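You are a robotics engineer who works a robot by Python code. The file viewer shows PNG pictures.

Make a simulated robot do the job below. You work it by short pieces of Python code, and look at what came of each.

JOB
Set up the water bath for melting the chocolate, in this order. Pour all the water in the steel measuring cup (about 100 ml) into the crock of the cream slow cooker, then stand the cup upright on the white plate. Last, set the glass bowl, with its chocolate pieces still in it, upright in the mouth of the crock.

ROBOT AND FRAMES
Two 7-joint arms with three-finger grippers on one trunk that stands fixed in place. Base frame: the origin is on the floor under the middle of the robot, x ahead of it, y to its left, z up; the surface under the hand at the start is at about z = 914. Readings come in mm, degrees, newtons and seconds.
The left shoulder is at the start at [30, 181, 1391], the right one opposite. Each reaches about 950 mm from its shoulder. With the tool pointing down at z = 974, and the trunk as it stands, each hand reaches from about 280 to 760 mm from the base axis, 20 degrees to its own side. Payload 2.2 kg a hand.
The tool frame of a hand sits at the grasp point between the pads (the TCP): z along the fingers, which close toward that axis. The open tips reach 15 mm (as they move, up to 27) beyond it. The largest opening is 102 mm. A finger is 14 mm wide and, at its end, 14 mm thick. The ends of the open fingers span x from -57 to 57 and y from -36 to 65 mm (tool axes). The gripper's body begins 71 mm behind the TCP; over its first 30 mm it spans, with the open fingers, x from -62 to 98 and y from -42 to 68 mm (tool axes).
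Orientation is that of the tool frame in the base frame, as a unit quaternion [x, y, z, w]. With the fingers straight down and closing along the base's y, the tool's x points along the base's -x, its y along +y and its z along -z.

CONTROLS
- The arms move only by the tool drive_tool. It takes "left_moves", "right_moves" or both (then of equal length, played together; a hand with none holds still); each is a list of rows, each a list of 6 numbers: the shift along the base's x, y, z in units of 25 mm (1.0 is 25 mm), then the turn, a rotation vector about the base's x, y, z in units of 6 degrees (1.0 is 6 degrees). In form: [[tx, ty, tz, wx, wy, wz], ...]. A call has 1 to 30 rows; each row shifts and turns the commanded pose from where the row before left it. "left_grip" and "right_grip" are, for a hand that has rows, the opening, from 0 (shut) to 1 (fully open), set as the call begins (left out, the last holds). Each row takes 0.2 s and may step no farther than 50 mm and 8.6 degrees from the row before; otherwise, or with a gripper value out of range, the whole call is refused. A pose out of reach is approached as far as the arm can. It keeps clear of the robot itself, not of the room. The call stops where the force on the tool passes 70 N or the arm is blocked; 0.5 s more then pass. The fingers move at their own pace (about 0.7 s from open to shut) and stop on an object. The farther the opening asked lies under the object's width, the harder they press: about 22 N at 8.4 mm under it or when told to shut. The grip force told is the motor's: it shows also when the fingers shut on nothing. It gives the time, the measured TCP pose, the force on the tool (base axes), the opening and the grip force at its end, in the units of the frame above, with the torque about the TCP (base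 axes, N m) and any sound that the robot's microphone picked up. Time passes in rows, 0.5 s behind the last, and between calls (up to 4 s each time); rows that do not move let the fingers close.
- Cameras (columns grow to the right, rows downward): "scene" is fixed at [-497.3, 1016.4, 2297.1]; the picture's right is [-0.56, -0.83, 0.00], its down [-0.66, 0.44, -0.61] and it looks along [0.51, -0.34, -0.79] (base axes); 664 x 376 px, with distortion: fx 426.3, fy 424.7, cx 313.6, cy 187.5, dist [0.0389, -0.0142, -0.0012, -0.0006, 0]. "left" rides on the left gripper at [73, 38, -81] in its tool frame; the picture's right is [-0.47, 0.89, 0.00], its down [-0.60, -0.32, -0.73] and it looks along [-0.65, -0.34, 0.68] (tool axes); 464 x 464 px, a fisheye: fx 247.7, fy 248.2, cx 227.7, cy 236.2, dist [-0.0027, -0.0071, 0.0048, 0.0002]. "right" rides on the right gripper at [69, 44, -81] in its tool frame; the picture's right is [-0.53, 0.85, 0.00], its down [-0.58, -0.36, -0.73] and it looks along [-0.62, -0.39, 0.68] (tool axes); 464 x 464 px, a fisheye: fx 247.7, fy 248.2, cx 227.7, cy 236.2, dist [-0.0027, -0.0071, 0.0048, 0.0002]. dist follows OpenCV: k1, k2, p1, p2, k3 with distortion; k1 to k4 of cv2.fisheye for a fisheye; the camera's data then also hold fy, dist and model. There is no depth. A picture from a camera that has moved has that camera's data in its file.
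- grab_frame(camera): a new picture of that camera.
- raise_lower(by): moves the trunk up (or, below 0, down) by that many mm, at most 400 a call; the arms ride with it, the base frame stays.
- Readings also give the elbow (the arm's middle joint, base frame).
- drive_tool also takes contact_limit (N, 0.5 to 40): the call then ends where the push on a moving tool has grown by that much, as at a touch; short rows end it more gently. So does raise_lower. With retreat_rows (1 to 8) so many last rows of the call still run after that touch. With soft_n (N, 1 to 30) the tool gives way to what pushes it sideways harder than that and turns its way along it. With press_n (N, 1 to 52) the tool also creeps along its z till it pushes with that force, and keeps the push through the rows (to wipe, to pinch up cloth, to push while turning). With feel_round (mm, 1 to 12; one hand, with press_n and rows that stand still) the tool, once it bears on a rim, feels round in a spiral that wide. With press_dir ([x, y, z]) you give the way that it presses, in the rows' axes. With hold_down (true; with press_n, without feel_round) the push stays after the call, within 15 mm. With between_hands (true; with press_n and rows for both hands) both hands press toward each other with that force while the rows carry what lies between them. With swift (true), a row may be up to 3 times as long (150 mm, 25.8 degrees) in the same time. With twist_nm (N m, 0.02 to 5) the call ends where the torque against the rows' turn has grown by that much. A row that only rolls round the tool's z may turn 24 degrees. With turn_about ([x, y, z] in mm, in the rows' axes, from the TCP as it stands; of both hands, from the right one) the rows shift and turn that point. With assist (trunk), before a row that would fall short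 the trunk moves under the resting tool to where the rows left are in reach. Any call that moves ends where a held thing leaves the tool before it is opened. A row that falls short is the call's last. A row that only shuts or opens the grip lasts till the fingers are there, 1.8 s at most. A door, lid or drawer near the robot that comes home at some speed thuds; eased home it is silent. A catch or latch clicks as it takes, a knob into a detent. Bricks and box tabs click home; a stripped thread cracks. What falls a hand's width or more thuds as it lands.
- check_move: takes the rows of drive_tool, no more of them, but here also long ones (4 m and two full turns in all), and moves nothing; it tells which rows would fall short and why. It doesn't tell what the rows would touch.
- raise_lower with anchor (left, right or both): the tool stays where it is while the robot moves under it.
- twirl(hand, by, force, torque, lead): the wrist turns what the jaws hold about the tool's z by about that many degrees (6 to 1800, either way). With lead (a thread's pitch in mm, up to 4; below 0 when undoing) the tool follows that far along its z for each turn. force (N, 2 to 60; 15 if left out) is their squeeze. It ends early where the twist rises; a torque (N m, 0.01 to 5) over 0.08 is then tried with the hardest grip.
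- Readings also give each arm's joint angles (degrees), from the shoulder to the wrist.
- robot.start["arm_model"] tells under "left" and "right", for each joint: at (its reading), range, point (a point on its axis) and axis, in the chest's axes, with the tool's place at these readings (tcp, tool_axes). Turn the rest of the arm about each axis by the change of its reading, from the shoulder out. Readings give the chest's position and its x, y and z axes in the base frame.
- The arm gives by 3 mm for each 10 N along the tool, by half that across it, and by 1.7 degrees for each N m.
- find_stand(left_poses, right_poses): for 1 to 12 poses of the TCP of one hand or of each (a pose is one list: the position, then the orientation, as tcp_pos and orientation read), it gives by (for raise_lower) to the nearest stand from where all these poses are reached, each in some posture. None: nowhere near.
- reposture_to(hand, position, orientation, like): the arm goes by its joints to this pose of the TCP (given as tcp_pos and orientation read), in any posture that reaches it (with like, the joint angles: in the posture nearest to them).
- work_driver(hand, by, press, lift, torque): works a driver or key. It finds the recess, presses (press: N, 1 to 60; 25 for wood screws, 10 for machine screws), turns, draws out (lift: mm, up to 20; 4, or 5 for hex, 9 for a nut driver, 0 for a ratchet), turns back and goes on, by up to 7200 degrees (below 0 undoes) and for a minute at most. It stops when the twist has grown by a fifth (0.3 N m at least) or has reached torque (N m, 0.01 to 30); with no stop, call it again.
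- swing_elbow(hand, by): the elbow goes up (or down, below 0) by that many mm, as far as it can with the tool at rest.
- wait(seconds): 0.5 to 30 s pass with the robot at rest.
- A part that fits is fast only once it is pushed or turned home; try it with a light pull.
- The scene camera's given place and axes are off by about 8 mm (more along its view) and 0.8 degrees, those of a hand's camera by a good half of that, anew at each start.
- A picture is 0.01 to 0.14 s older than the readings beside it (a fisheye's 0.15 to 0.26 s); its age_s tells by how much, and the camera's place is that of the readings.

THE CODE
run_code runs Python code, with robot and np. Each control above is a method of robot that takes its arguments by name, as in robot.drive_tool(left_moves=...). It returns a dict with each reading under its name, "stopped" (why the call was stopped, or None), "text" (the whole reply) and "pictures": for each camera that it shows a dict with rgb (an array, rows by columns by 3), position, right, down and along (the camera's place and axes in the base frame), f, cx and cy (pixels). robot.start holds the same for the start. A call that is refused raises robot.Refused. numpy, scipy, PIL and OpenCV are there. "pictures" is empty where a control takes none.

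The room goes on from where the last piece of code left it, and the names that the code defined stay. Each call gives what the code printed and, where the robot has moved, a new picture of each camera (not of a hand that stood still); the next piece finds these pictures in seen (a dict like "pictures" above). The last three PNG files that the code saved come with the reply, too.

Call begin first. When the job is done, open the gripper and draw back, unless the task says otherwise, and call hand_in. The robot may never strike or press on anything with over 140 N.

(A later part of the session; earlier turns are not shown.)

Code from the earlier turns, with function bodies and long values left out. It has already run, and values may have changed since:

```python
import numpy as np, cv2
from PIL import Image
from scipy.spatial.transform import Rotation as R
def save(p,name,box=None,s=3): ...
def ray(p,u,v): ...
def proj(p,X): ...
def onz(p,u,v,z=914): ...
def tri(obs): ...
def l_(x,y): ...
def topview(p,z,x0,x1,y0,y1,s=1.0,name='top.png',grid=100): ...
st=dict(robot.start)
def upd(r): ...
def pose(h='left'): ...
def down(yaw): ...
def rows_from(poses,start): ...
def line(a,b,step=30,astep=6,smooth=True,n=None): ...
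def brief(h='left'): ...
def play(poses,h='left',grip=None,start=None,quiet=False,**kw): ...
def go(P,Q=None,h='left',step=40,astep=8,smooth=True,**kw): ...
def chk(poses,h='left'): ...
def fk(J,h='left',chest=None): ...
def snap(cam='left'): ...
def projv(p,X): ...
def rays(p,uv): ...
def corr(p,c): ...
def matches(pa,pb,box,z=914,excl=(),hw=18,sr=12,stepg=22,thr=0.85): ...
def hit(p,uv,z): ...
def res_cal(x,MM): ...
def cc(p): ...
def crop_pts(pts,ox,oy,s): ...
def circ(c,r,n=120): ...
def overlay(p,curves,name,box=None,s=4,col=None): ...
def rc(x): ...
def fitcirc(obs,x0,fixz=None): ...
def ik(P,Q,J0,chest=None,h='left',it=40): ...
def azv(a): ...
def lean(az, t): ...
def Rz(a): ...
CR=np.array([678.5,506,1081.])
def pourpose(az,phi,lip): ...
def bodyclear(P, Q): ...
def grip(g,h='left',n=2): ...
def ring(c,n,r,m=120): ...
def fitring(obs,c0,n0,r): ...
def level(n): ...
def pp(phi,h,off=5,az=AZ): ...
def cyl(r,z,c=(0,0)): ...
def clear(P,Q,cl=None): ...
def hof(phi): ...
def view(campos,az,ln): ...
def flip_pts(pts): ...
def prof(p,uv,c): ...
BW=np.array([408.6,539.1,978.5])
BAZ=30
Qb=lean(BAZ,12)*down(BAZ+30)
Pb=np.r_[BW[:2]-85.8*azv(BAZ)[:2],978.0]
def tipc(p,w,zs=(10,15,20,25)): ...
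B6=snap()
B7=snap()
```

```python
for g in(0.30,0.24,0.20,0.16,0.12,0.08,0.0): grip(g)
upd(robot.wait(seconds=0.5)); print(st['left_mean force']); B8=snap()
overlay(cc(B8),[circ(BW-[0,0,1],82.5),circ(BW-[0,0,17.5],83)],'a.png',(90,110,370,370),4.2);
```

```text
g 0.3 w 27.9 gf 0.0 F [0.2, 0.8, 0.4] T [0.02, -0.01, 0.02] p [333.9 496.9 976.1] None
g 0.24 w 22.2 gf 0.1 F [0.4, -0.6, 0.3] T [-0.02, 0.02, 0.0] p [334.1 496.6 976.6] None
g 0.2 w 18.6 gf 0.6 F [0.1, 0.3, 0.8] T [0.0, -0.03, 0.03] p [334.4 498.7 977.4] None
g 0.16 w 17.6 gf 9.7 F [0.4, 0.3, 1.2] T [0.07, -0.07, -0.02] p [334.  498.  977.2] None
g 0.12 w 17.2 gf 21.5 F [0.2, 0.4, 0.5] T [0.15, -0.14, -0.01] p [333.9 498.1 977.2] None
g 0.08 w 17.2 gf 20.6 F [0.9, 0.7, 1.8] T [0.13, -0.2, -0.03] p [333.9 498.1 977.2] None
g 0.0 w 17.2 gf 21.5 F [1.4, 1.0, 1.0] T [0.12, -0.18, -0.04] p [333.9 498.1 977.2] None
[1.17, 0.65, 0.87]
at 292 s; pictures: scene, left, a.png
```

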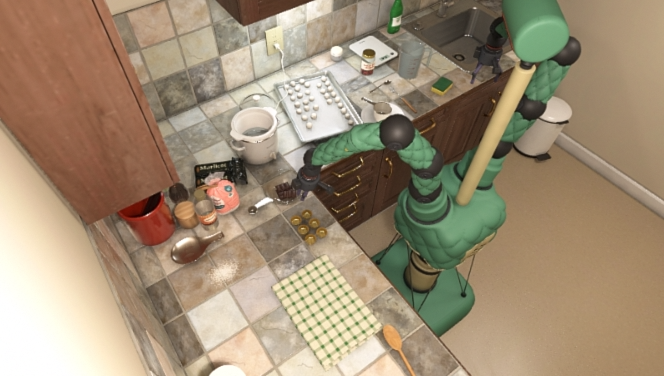

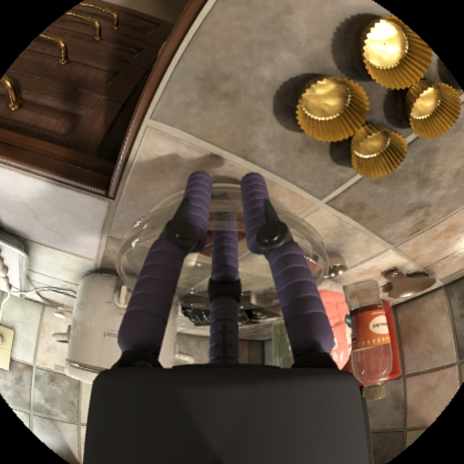

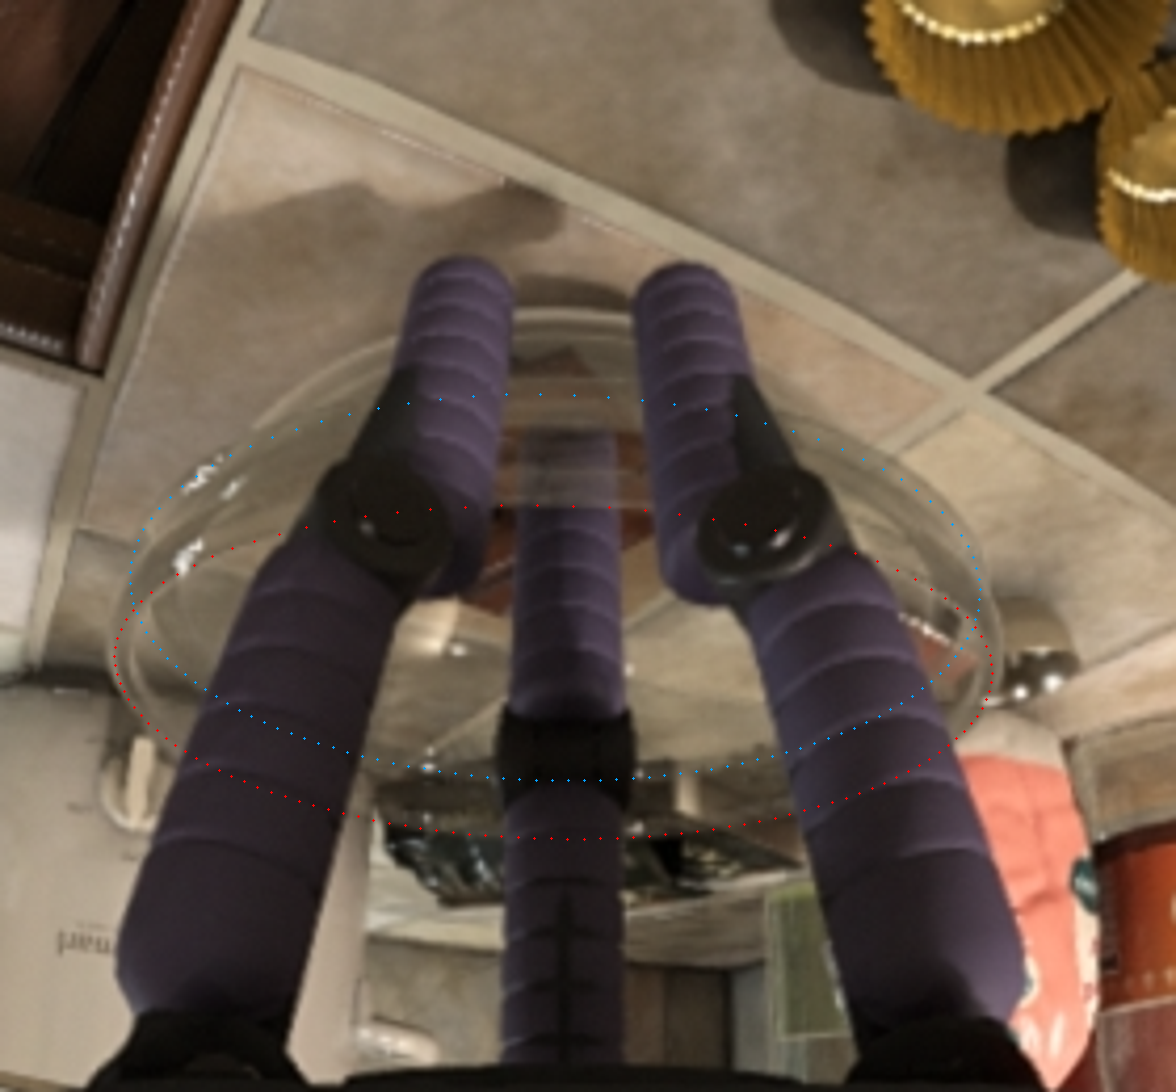

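```python
Pb0,Qb0=pose()
def still(n=8):
    upd(robot.wait(seconds=1)); print('meanF',st['left_mean force'],'T',st['left_wrist_torque'],'w',st['left_gripper_width'],'p',pose()[0])
go(Pb0+[0,0,6],Qb0,step=2); still(); B9=snap()
go(Pb0+[0,0,16],Qb0,step=3); still(); B10=snap()
def rel(G,c0=BW-[0,0,1],r=83,tilt=0):
    a,b=G['tcp']; T=b*Qb0.inv(); piv=Pb0+Qb0.apply([0,0,10]); Rt=R.from_rotvec(np.cross([0,0,1],azv(BAZ))*np.radians(tilt))
    X=piv+Rt.apply(circ(c0,r)-piv); return a+T.apply(X-Pb0)
Image.fromarray(np.hstack([overlay(cc(G),[rel(G),rel(G,tilt=10)],None,(100,160,350,340),3.8) for G in(B8,B10)])).save('a.png')
```

```text
t 293.3 stop None p [334.9 499.6 983.2] z [ 18.2  10.3 -97.8] F [1.1, 0.1, -0.3] T [0.06, -0.14, -0.04] w 16.9 gf 19.9 J [42.8, -5.3, 15.2, 115.7, -22.2, 30.5, 32.1] elb [68.8, 339.3, 1440.0]
meanF [1.24, 0.26, -0.66] T [0.05, -0.1, -0.09] w 16.9 p [334.8 499.6 983.3]
t 295.9 stop None p [334.3 496.8 992.3] z [ 17.7  10.  -97.9] F [0.6, 0.4, -1.5] T [0.03, -0.06, 0.06] w 16.4 gf 18.5 J [42.3, -6.2, 14.7, 115.8, -21.9, 32.0, 32.1] elb [65.1, 332.7, 1442.4]
meanF [0.19, 0.7, -0.57] T [0.06, -0.02, 0.04] w 16.4 p [334.5 496.7 992.5]
at 297 s; pictures: scene, left, a.png
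```

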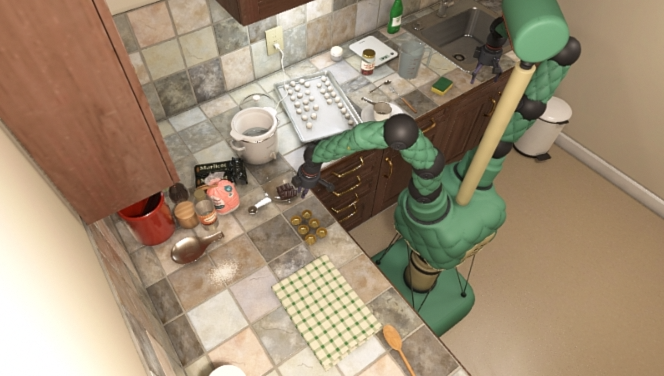

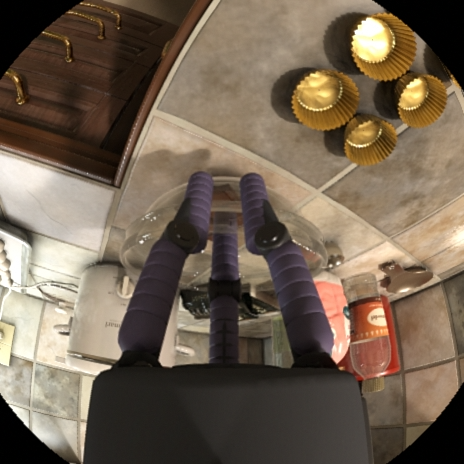

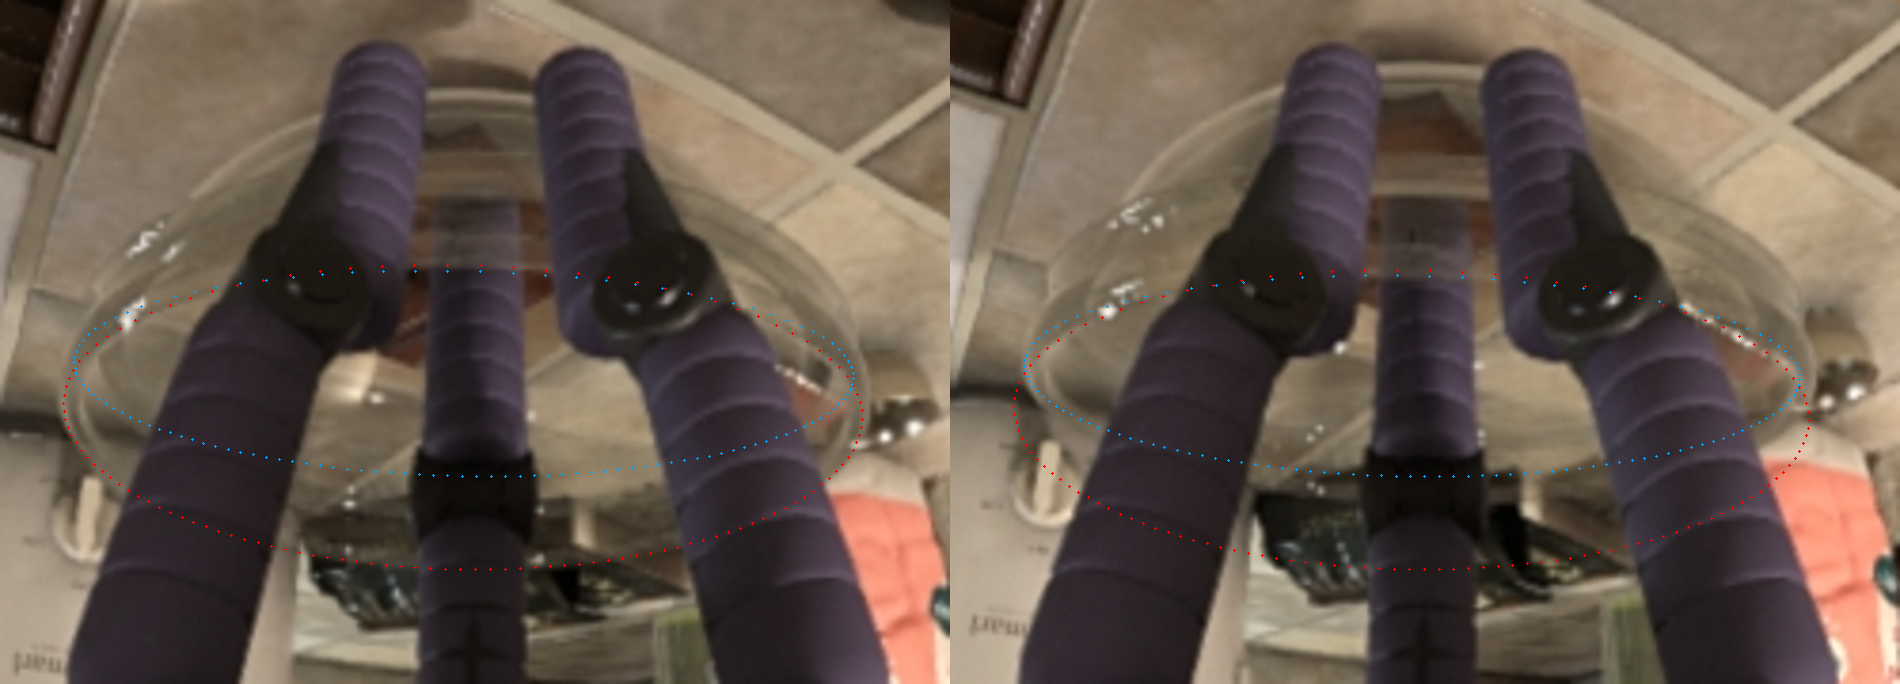

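```python
piv0=Pb0+Qb0.apply([0,0,10])
def bpose(extra,dz,dxy=(0,0)):
    Q=lean(BAZ,extra)*Qb0; return piv0+[dxy[0],dxy[1],dz]-Q.apply([0,0,10]),Q
go(*bpose(7,4),step=2,astep=1); still()
go(*bpose(11,4),step=2,astep=1); still()
go(*bpose(15,4),step=2,astep=1); still()
B11=snap()
overlay(cc(B11),[rel(B11,tilt=t) for t in(0,10,15,20)],'a.png',(100,140,350,340),4.5);
```

```text
t 299.6 stop None p [330.3 496.7 980.8] z [ 28.6  16.4 -94.4] F [0.7, -0.3, -2.3] T [-0.06, 0.06, -0.05] w 16.1 gf 18.4 J [44.6, -9.2, 17.3, 120.3, -23.6, 20.2, 32.1] elb [53.9, 326.2, 1440.9]
meanF [0.78, -0.23, -1.83] T [-0.08, 0.02, -0.06] w 16.1 p [330.2 496.7 980.9]
t 302.1 stop None p [333.8 497.8 979.7] z [ 33.6  19.5 -92.2] F [-1.1, 0.3, -3.0] T [-0.14, 0.23, 0.0] w 16.1 gf 17.8 J [45.2, -10.7, 19.0, 121.7, -26.3, 15.1, 34.9] elb [49.8, 325.6, 1444.7]
meanF [0.29, -0.11, -3.28] T [-0.15, 0.28, 0.0] w 16.1 p [334.3 498.2 979.7]
t 304.8 stop None p [331.4 495.9 980.9] z [ 38.9  23.2 -89.1] F [0.3, -0.5, -3.7] T [-0.16, 0.27, -0.02] w 16.1 gf 18.5 J [46.2, -13.8, 22.0, 123.2, -30.1, 9.2, 37.7] elb [40.8, 316.4, 1443.8]
meanF [-0.03, -0.02, -3.38] T [-0.14, 0.26, -0.01] w 16.1 p [331.4 495.9 980.9]
at 306 s; pictures: scene, left, a.png
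```

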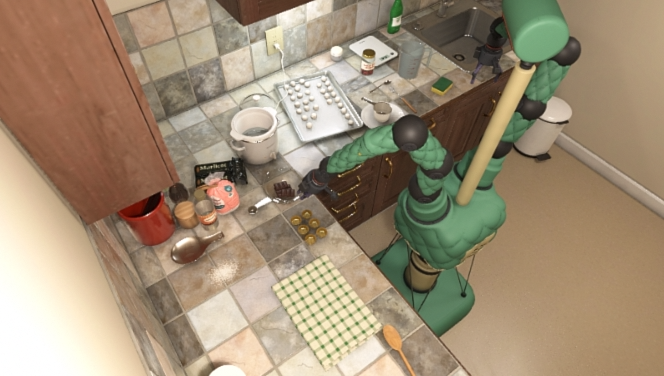

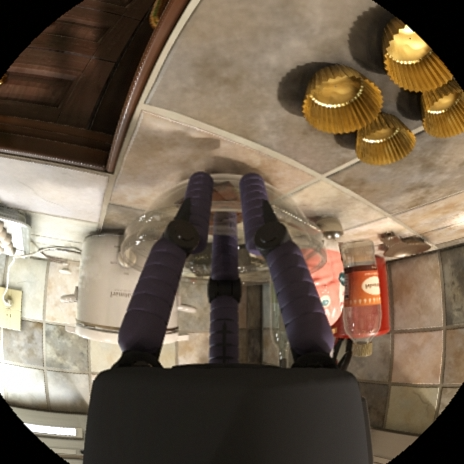

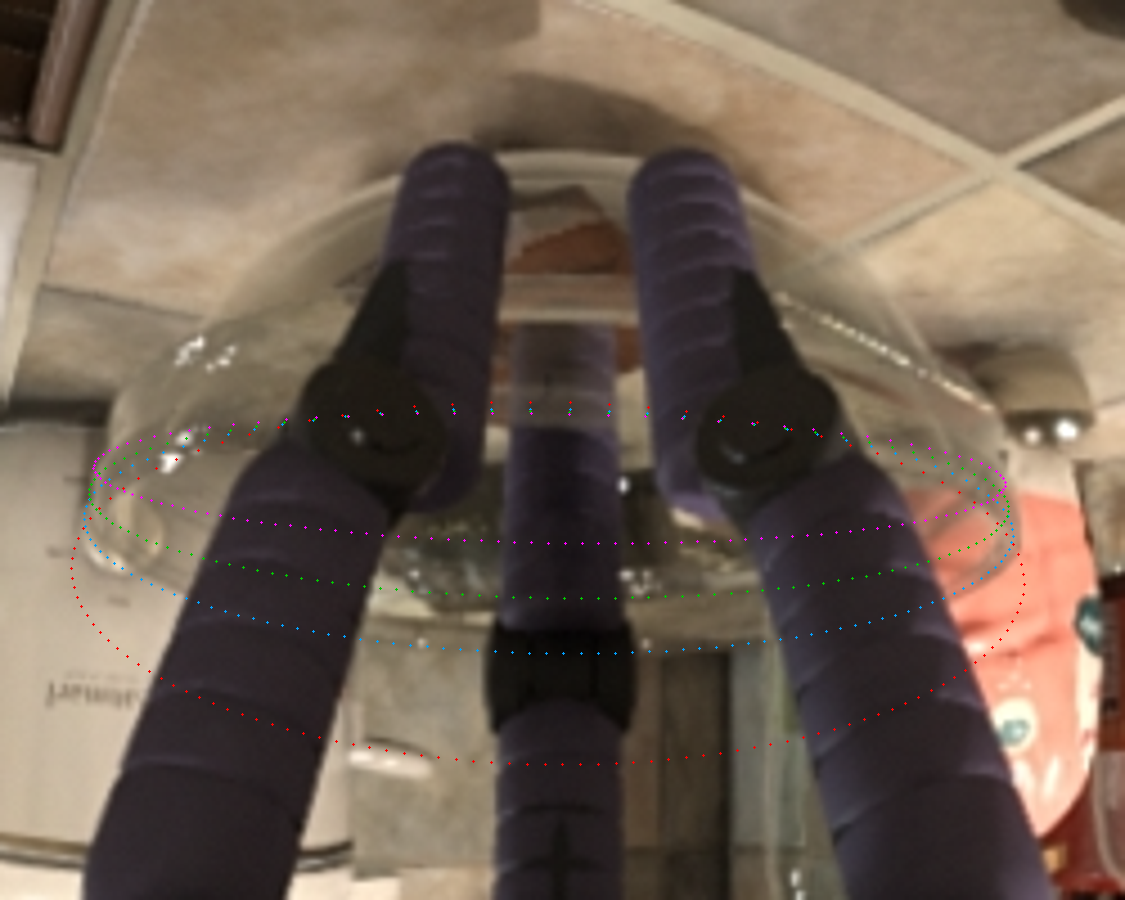

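```python
go(*bpose(10.5,25),step=4,astep=1); still(); B12=snap()
robot.wait(seconds=4); still(); B13=snap()
Image.fromarray(np.hstack([overlay(cc(G),[rel(G,tilt=10)],None,(100,160,350,340),3.8) for G in(B12,B13)])).save('a.png')
save(snap('scene'),'b.png',(230,140,350,230),8)
```

```text
t 307.9 stop None p [ 331.7  497.1 1002.4] z [ 34.8  19.6 -91.7] F [0.2, 0.6, -2.9] T [-0.14, 0.24, -0.03] w 16.1 gf 17.9 J [44.7, -11.6, 14.9, 123.5, -21.4, 17.2, 29.8] elb [37.9, 315.4, 1452.1]
meanF [0.08, -0.33, -3.67] T [-0.13, 0.28, -0.02] w 16.1 p [ 331.7  497.2 1002.3]
meanF [-0.06, 0.05, -3.44] T [-0.18, 0.25, -0.03] w 16.1 p [ 331.7  497.2 1002.3]
at 314 s; pictures: scene, left, a.png, b.png
```

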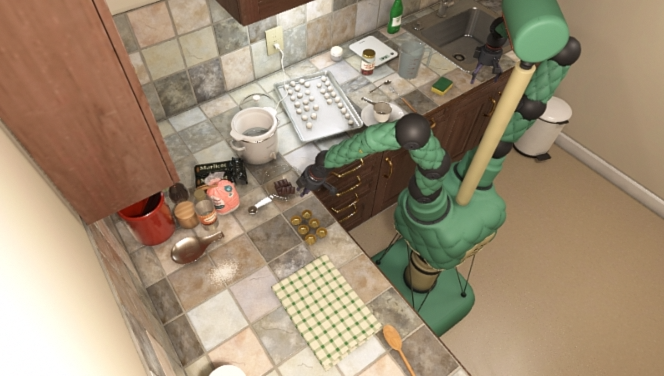

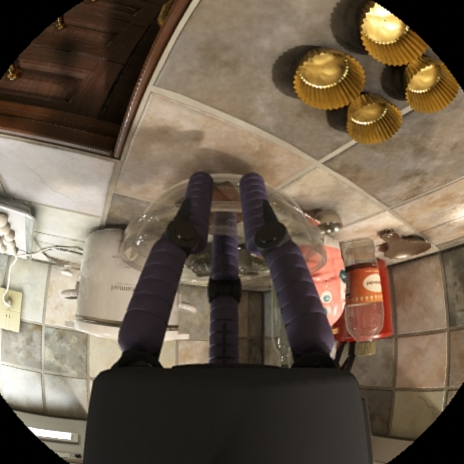

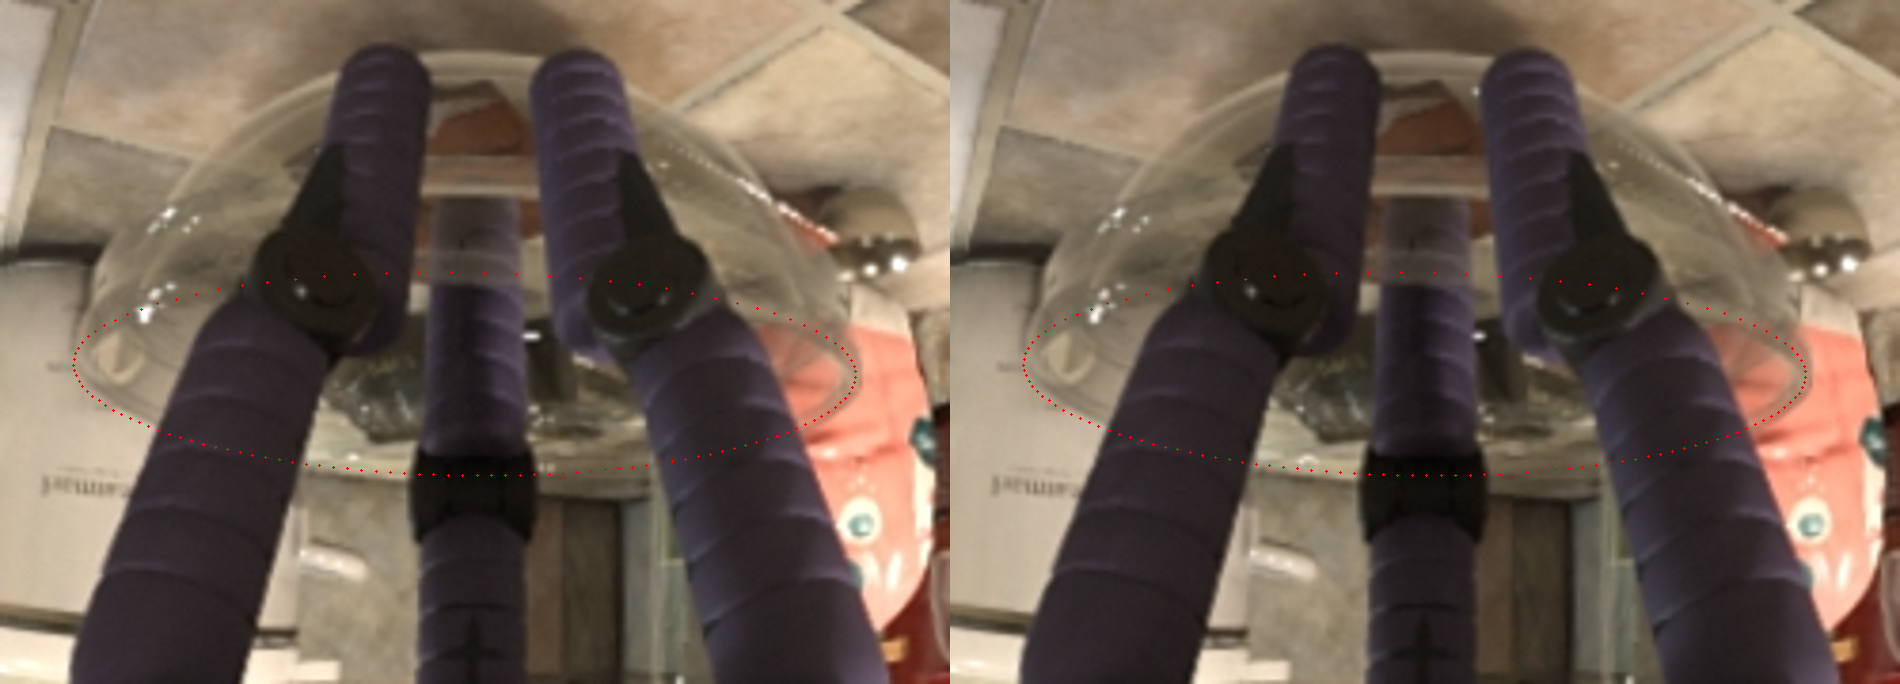

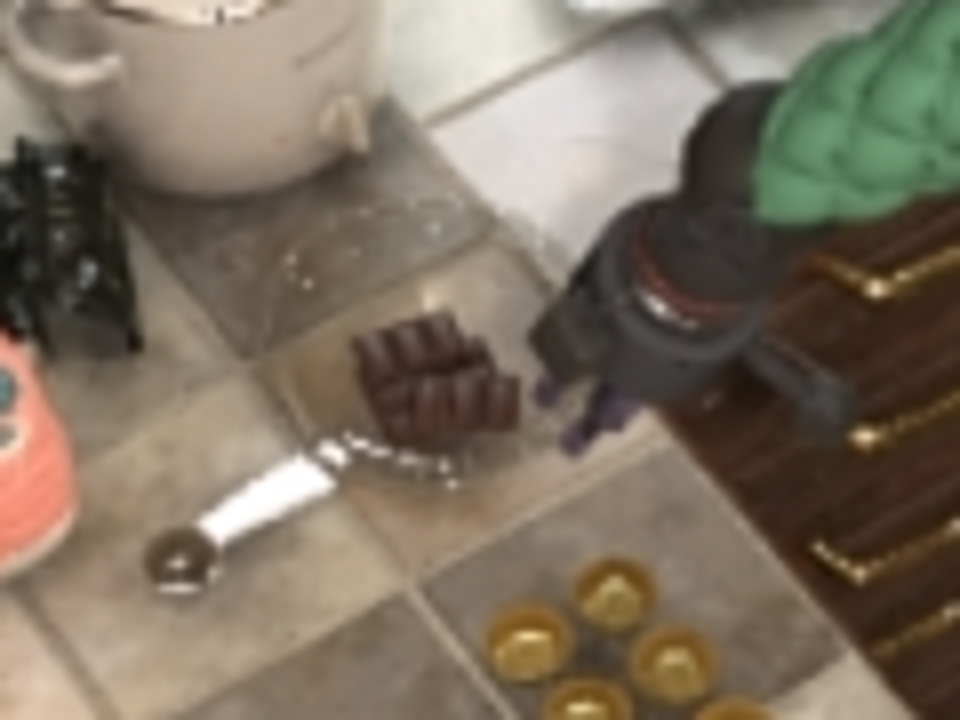

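```python
Rt=R.from_rotvec(np.cross([0,0,1],azv(BAZ))*np.radians(10))
cb_t=Qb0.inv().apply(piv0+Rt.apply(BW-piv0)-Pb0); nb_t=Qb0.inv().apply(Rt.apply([0,0,1.]))
def bowlnow(pq=None):
    a,b=pq or pose(); return a+b.apply(cb_t),b.apply(nb_t)
def bowlat(c,tilt=0): # tilt>0: far side down
    Q=lean(BAZ,10-tilt)*Qb0; return np.array(c)-Q.apply(cb_t),Q
print(bowlnow())
w1_=bowlat([BW[0],BW[1],1180]); w2_=bowlat([CR[0],CR[1],1180])
print(chk([w1_,w2_,bowlat([CR[0],CR[1],1100],3)]))
go(*w1_,step=14); B14=snap()
if not st['stopped'] and st['left_gripper_width']>15:
    go(*w2_,step=15)
still(); B15=snap(); c_,n_=bowlnow(); print(c_,n_*100)
overlay(cc(B15),[ring(c_,n_,83),circ(CR,81.4),circ(CR,92)],'a.png',(90,80,370,330),4.2);
```

```text
(array([ 408. ,  538.7, 1005.9]), array([-0., -0.,  1.]))
every row is in reach
t 318.2 stop None p [ 332.6  497.1 1178.2] z [ 33.4  19.1 -92.3] F [-0.3, 0.2, -4.2] T [-0.13, 0.25, -0.01] w 16.1 gf 18.3 J [35.2, -18.5, 3.1, 113.5, -16.6, 48.1, 28.3] elb [-28.3, 265.8, 1469.0]
t 324.3 stop None p [ 602.7  463.7 1175.7] z [ 32.2  18.8 -92.8] F [-0.3, -0.6, -3.6] T [-0.15, 0.27, 0.03] w 16.1 gf 18.3 J [14.5, 19.3, 1.5, 73.8, -27.4, 59.9, 51.0] elb [186.1, 339.2, 1410.9]
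meanF [0.15, 0.19, -3.25] T [-0.15, 0.25, 0.0] w 16.1 p [ 602.8  463.8 1175.8]
[ 678.6  506.2 1177.4] [  0.1   0.3 100. ]
at 325 s; pictures: scene, left, a.png
```

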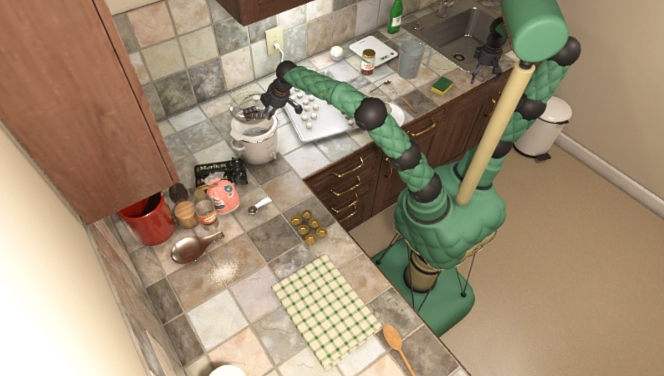

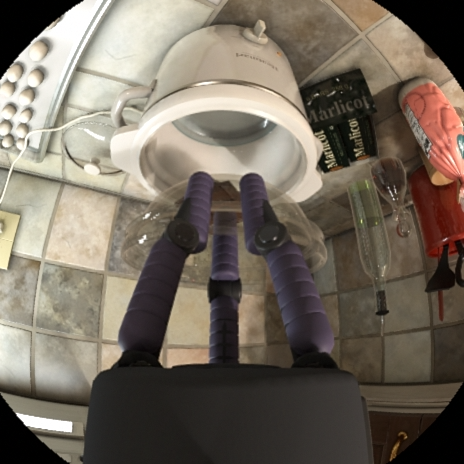

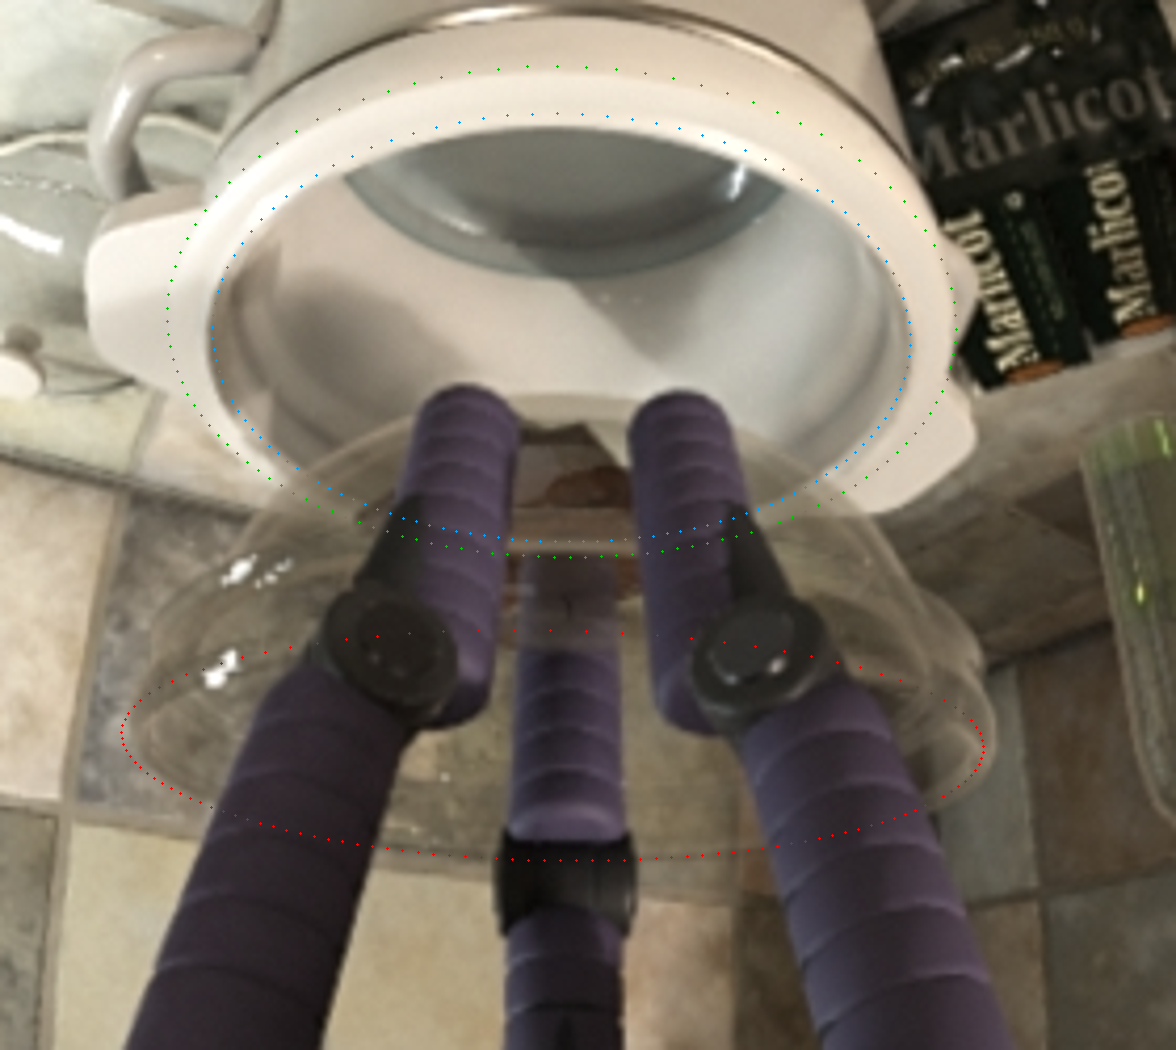

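```python
tgt=CR[:2]+1.0*azv(BAZ)[:2]+np.array([0.3,-0.6])
go(*bowlat([*tgt,1119],3),step=6,contact_limit=3); still(); B16=snap(); c_,n_=bowlnow(); print(c_,n_*100)
overlay(cc(B16),[ring(c_,n_,83),circ(CR,80.5),circ(CR,92)],'a.png',(80,110,380,350),4.2);
```

```text
t 328.7 stop None p [ 603.   463.8 1123.6] z [ 28.4  16.6 -94.4] F [1.1, 0.1, -3.1] T [-0.13, 0.24, 0.01] w 16.1 gf 18.3 J [16.5, 20.9, 4.0, 75.6, -27.0, 56.2, 50.9] elb [201.3, 339.7, 1402.1]
meanF [-0.09, -0.26, -3.43] T [-0.11, 0.27, 0.02] w 16.1 p [ 603.   463.6 1123.4]
[ 679.2  505.3 1120.8] [ 4.6  2.4 99.9]
at 330 s; pictures: scene, left, a.png
```

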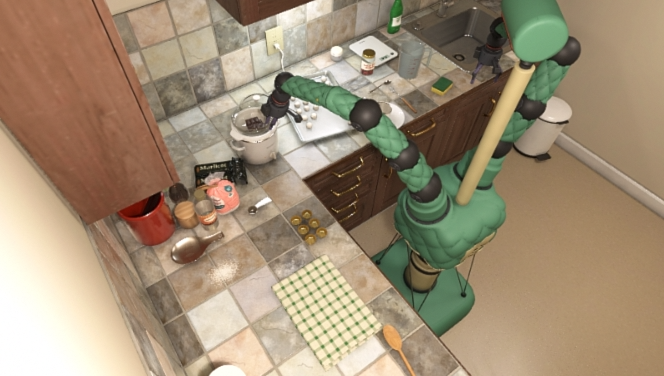

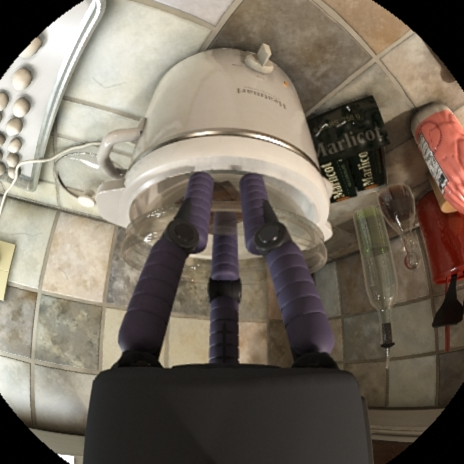

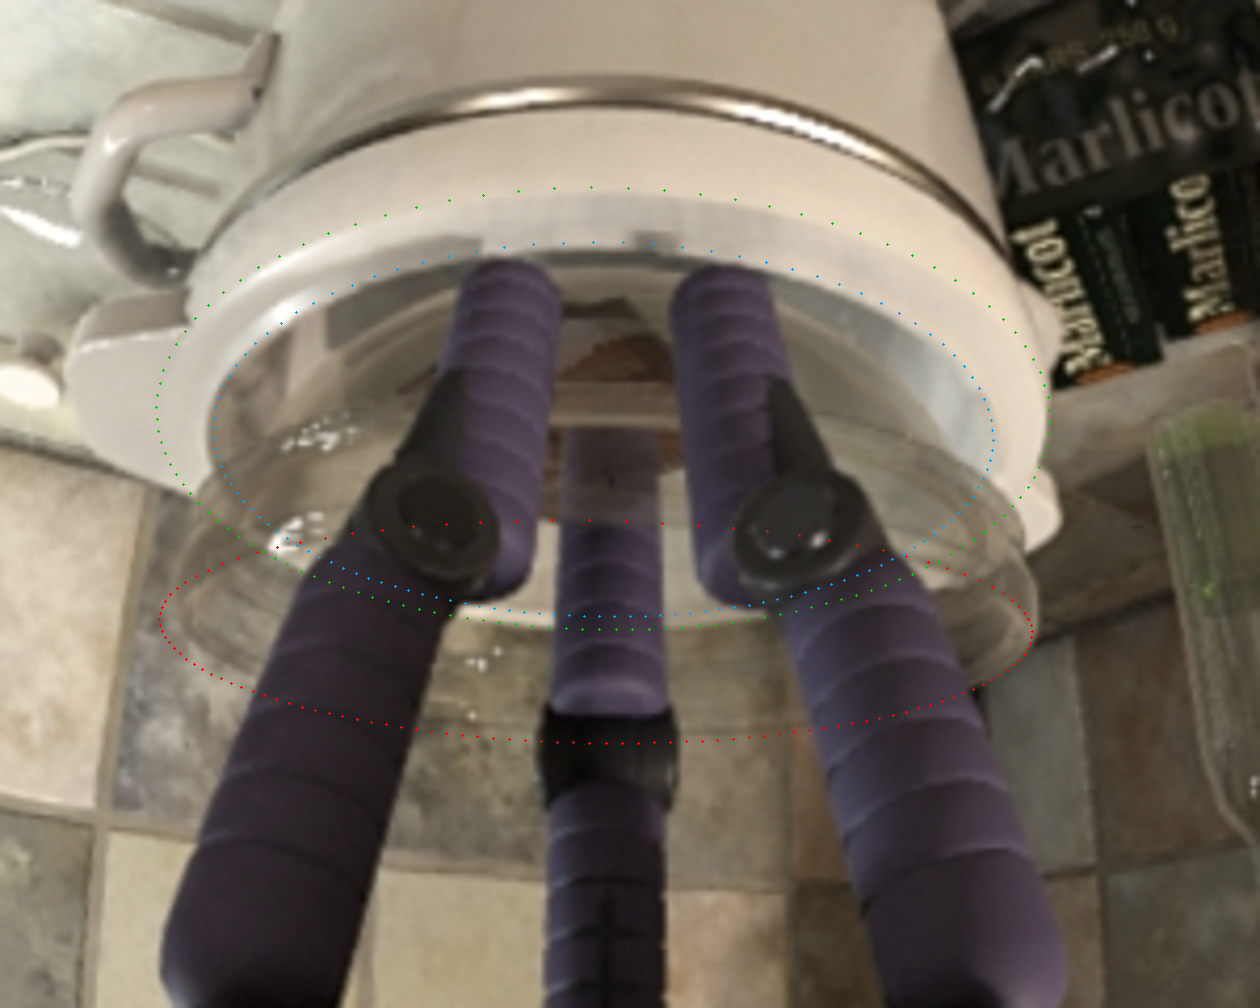

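```python
tgt2=tgt+1.2*azv(300)[:2]
r=play(line(pose(),bowlat([*tgt2,1098],3),n=24,smooth=False),contact_limit=3)
still(); B17=snap(); c_,n_=bowlnow(); print(c_,n_*100)
overlay(cc(B17),[ring(c_,n_,83),circ(CR,80.5),circ(CR,92)],'a.png',(80,110,380,350),4.2);
```

```text
t 333.5 stop stopped in row 17 (left hand): the force on the tool changed by as much as was asked; the commanded pose now lies on the row's line, as far along as the tool got p [ 602.3  464.1 1111.7] z [ 28.4  16.4 -94.5] F [-1.3, 0.1, -1.9] T [-0.19, 0.23, 0.01] w 16.1 gf 18.4 J [16.9, 20.8, 4.8, 76.4, -27.3, 54.7, 51.2] elb [203.7, 341.6, 1398.2]
meanF [-0.12, -0.48, -2.78] T [-0.11, 0.24, -0.01] w 16.1 p [ 603.   464.1 1111.9]
[ 679.1  505.9 1109.2] [ 4.5  2.6 99.9]
at 335 s; pictures: scene, left, a.png
```

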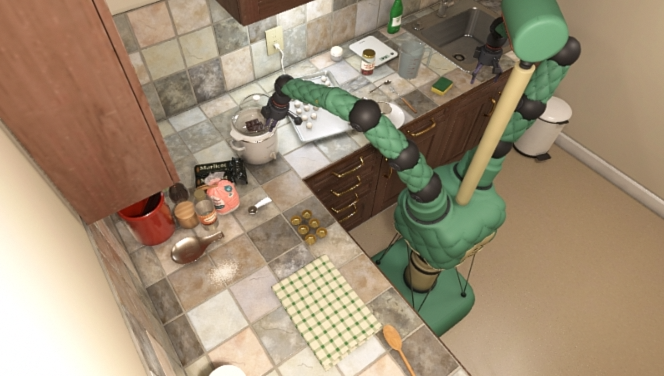

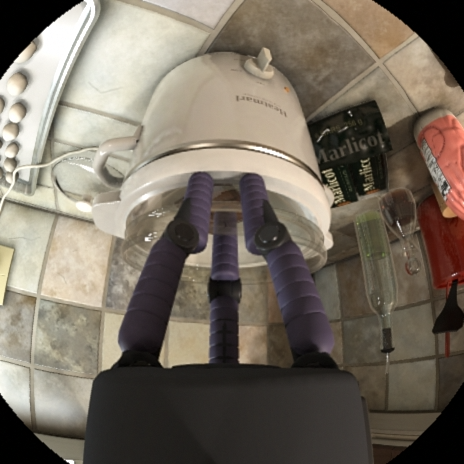

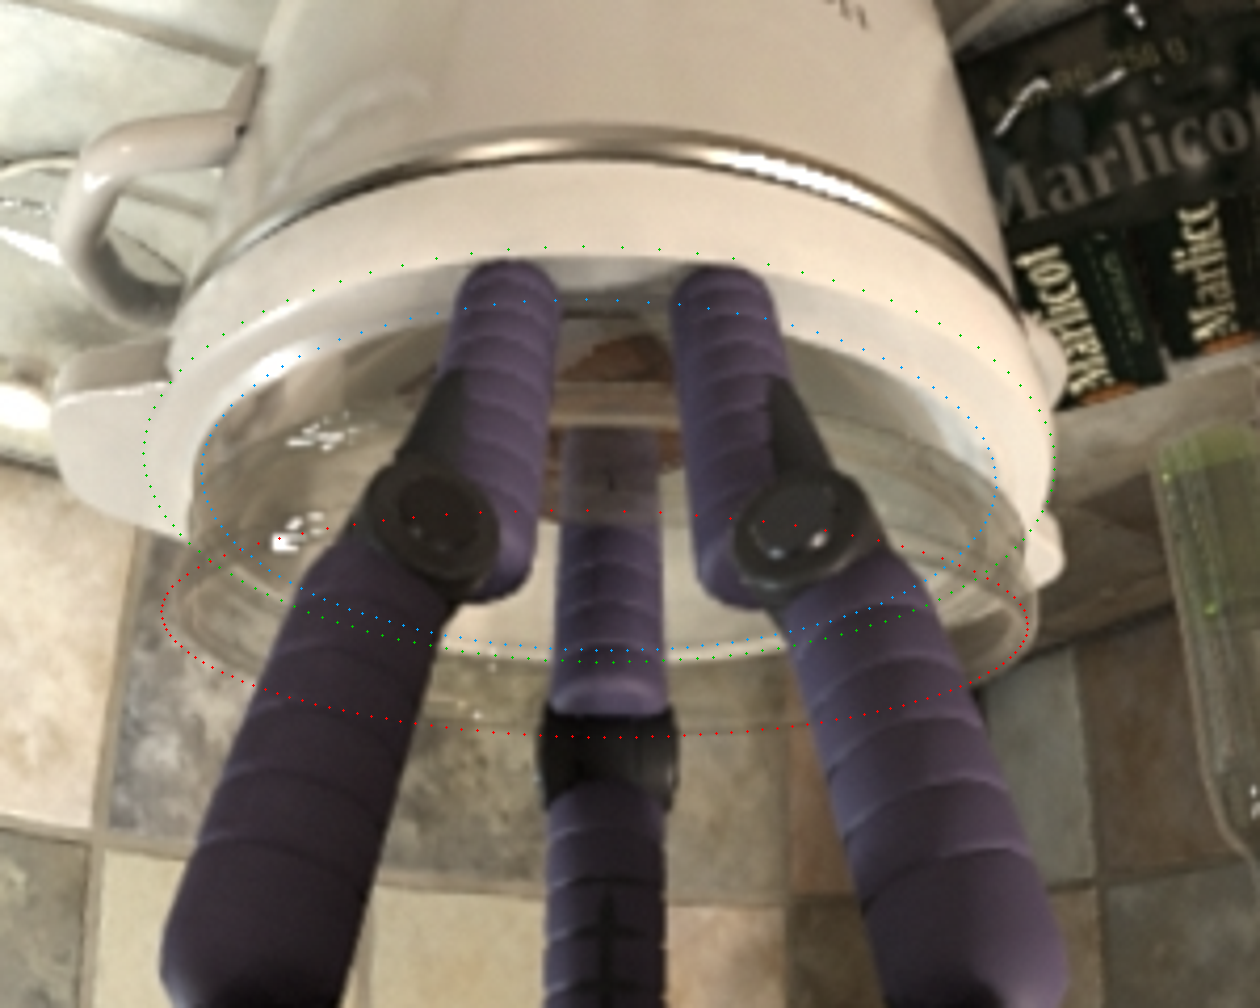

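```python
tipc_t=np.r_[7.5*azv(30)[:2],20]
axb=np.cross([0,0,1],azv(BAZ))
def meas(n=4):
    T=[];F=[]
    for _ in range(n):
        upd(robot.wait(seconds=0.5)); T.append(st['left_wrist_torque']); F.append(st['left_mean force'])
    T=np.mean(T,0);F=np.mean(F,0); c_,n_=bowlnow()
    print('F',np.round(F,2).tolist(),'Tpitch',round(T@axb,3),'Troll',round(T@azv(BAZ),3),'tilt',np.degrees(np.arccos(n_[2])).round(1),'c',c_,'w',st['left_gripper_width']); return T@axb,F
def tipby(deg):
    a,b=pose(); d=b.apply(tipc_t)
    upd(robot.drive_tool(left_moves=[[0,0,0,*(axb*deg/2/6).tolist()]]*2,turn_about=d.tolist(),contact_limit=4))
    if st['stopped']: print(st['stopped'])
meas()
for i in range(4):
    tipby(1.0); t_,F_=meas(3)
    if t_<0.17: break
B18=snap(); c_,n_=bowlnow()
overlay(cc(B18),[ring(c_,n_,83),circ(CR,80.5),circ(CR,92)],'a.png',(80,110,380,350),4.2);
```

```text
F [0.01, -0.1, -2.75] Tpitch 0.286 Troll -0.005 tilt 2.9 c [ 679.1  505.9 1109.2] w 16.1
F [0.64, -0.07, -0.92] Tpitch 0.082 Troll -0.029 tilt 3.8 c [ 679.5  506.9 1107.9] w 16.1
at 339 s; pictures: scene, a.png
```

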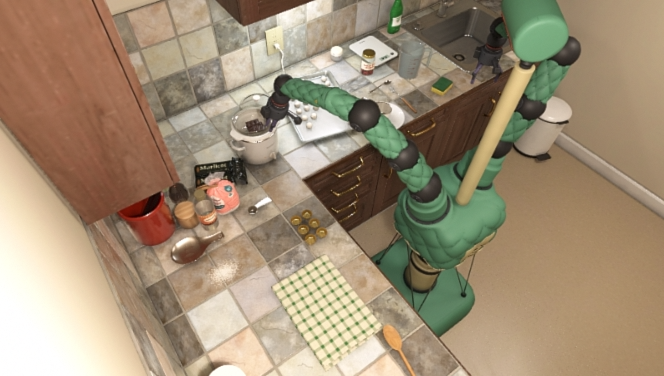

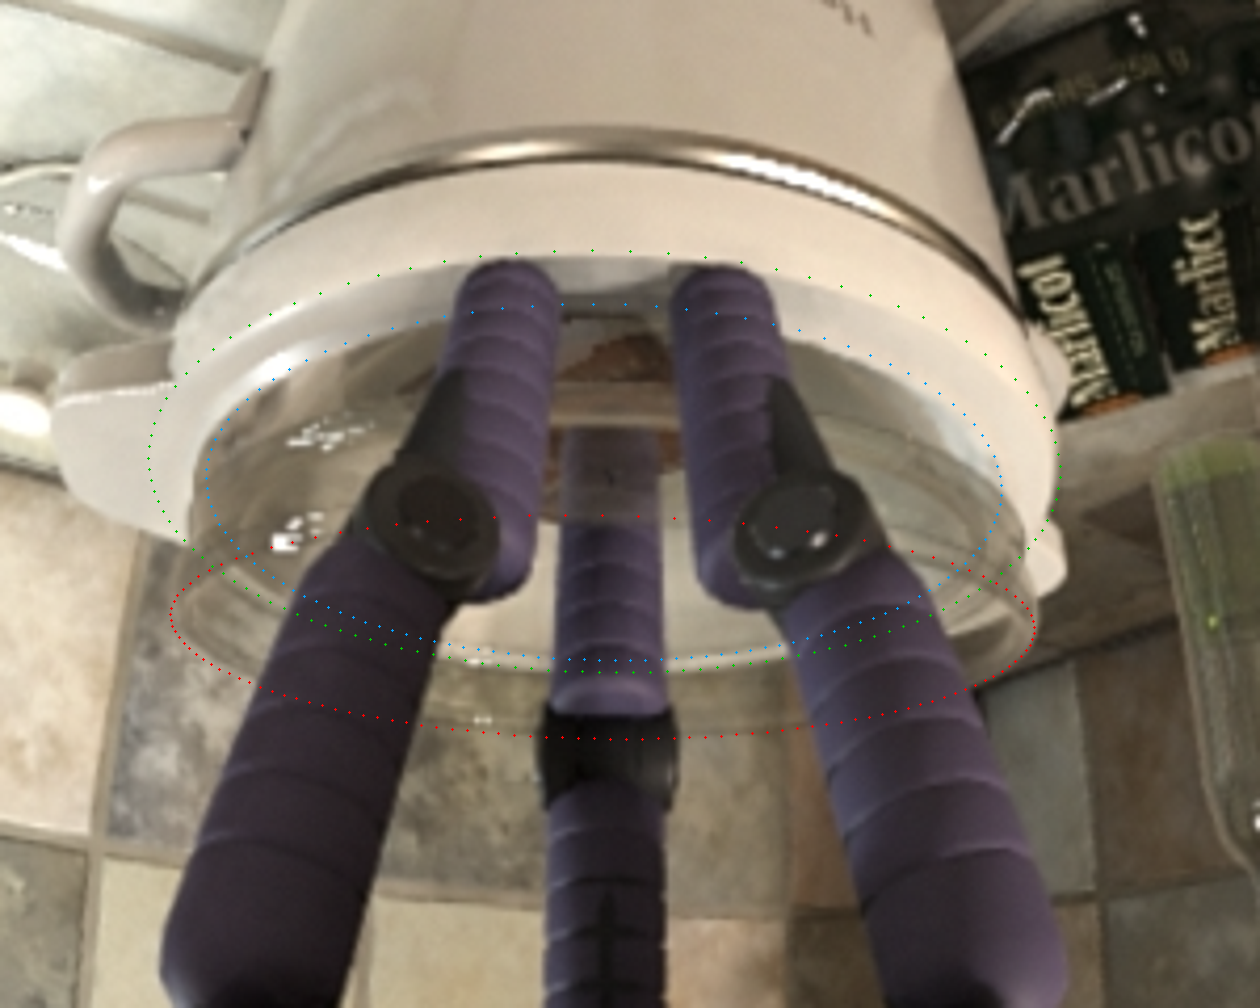

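```python
for g in(0.14,0.18,0.22,0.26,0.30,0.36,0.42):
    r=grip(g,n=3)
    for ln in r['text'].split('\n'):
        if any(w in ln.lower() for w in('sound','heard','microph','thud','click')): print('  >>',ln)
meas(2); B19=snap()
overlay(cc(B19),[circ(CR+[0,0,21],83),circ(CR,80.5),circ(CR,92)],'a.png',(80,110,380,350),4.2);
```

```text
g 0.14 w 16.1 gf 10.4 F [0.2, 0.9, -1.0] T [-0.08, 0.08, 0.01] p [ 603.2  465.1 1111.7] None
g 0.18 w 16.6 gf 1.4 F [-1.8, -1.9, 0.7] T [-0.01, 0.05, -0.01] p [ 602.9  463.4 1113. ] None
g 0.22 w 20.5 gf 0.3 F [0.3, -0.9, 1.0] T [-0.02, -0.02, 0.0] p [ 604.7  464.1 1111.3] None
g 0.26 w 24.4 gf 0.0 F [-0.4, 1.1, 2.6] T [0.0, -0.03, 0.0] p [ 604.4  463.9 1111.3] None
g 0.3 w 28.2 gf 0.0 F [-1.1, -0.3, 2.7] T [-0.01, 0.02, -0.03] p [ 604.4  464.4 1111.3] None
g 0.36 w 34.3 gf 0.2 F [-1.6, -0.7, 0.4] T [0.03, 0.03, -0.02] p [ 604.7  463.7 1111.1] None
g 0.42 w 40.8 gf 0.7 F [0.0, -1.0, 0.8] T [-0.02, 0.02, 0.06] p [ 605.   464.1 1110.8] None
F [-0.24, -0.76, 0.76] Tpitch 0.014 Troll -0.044 tilt 4.3 c [ 681.1  505.8 1106. ] w 40.8
at 347 s; pictures: scene, left, a.png
```

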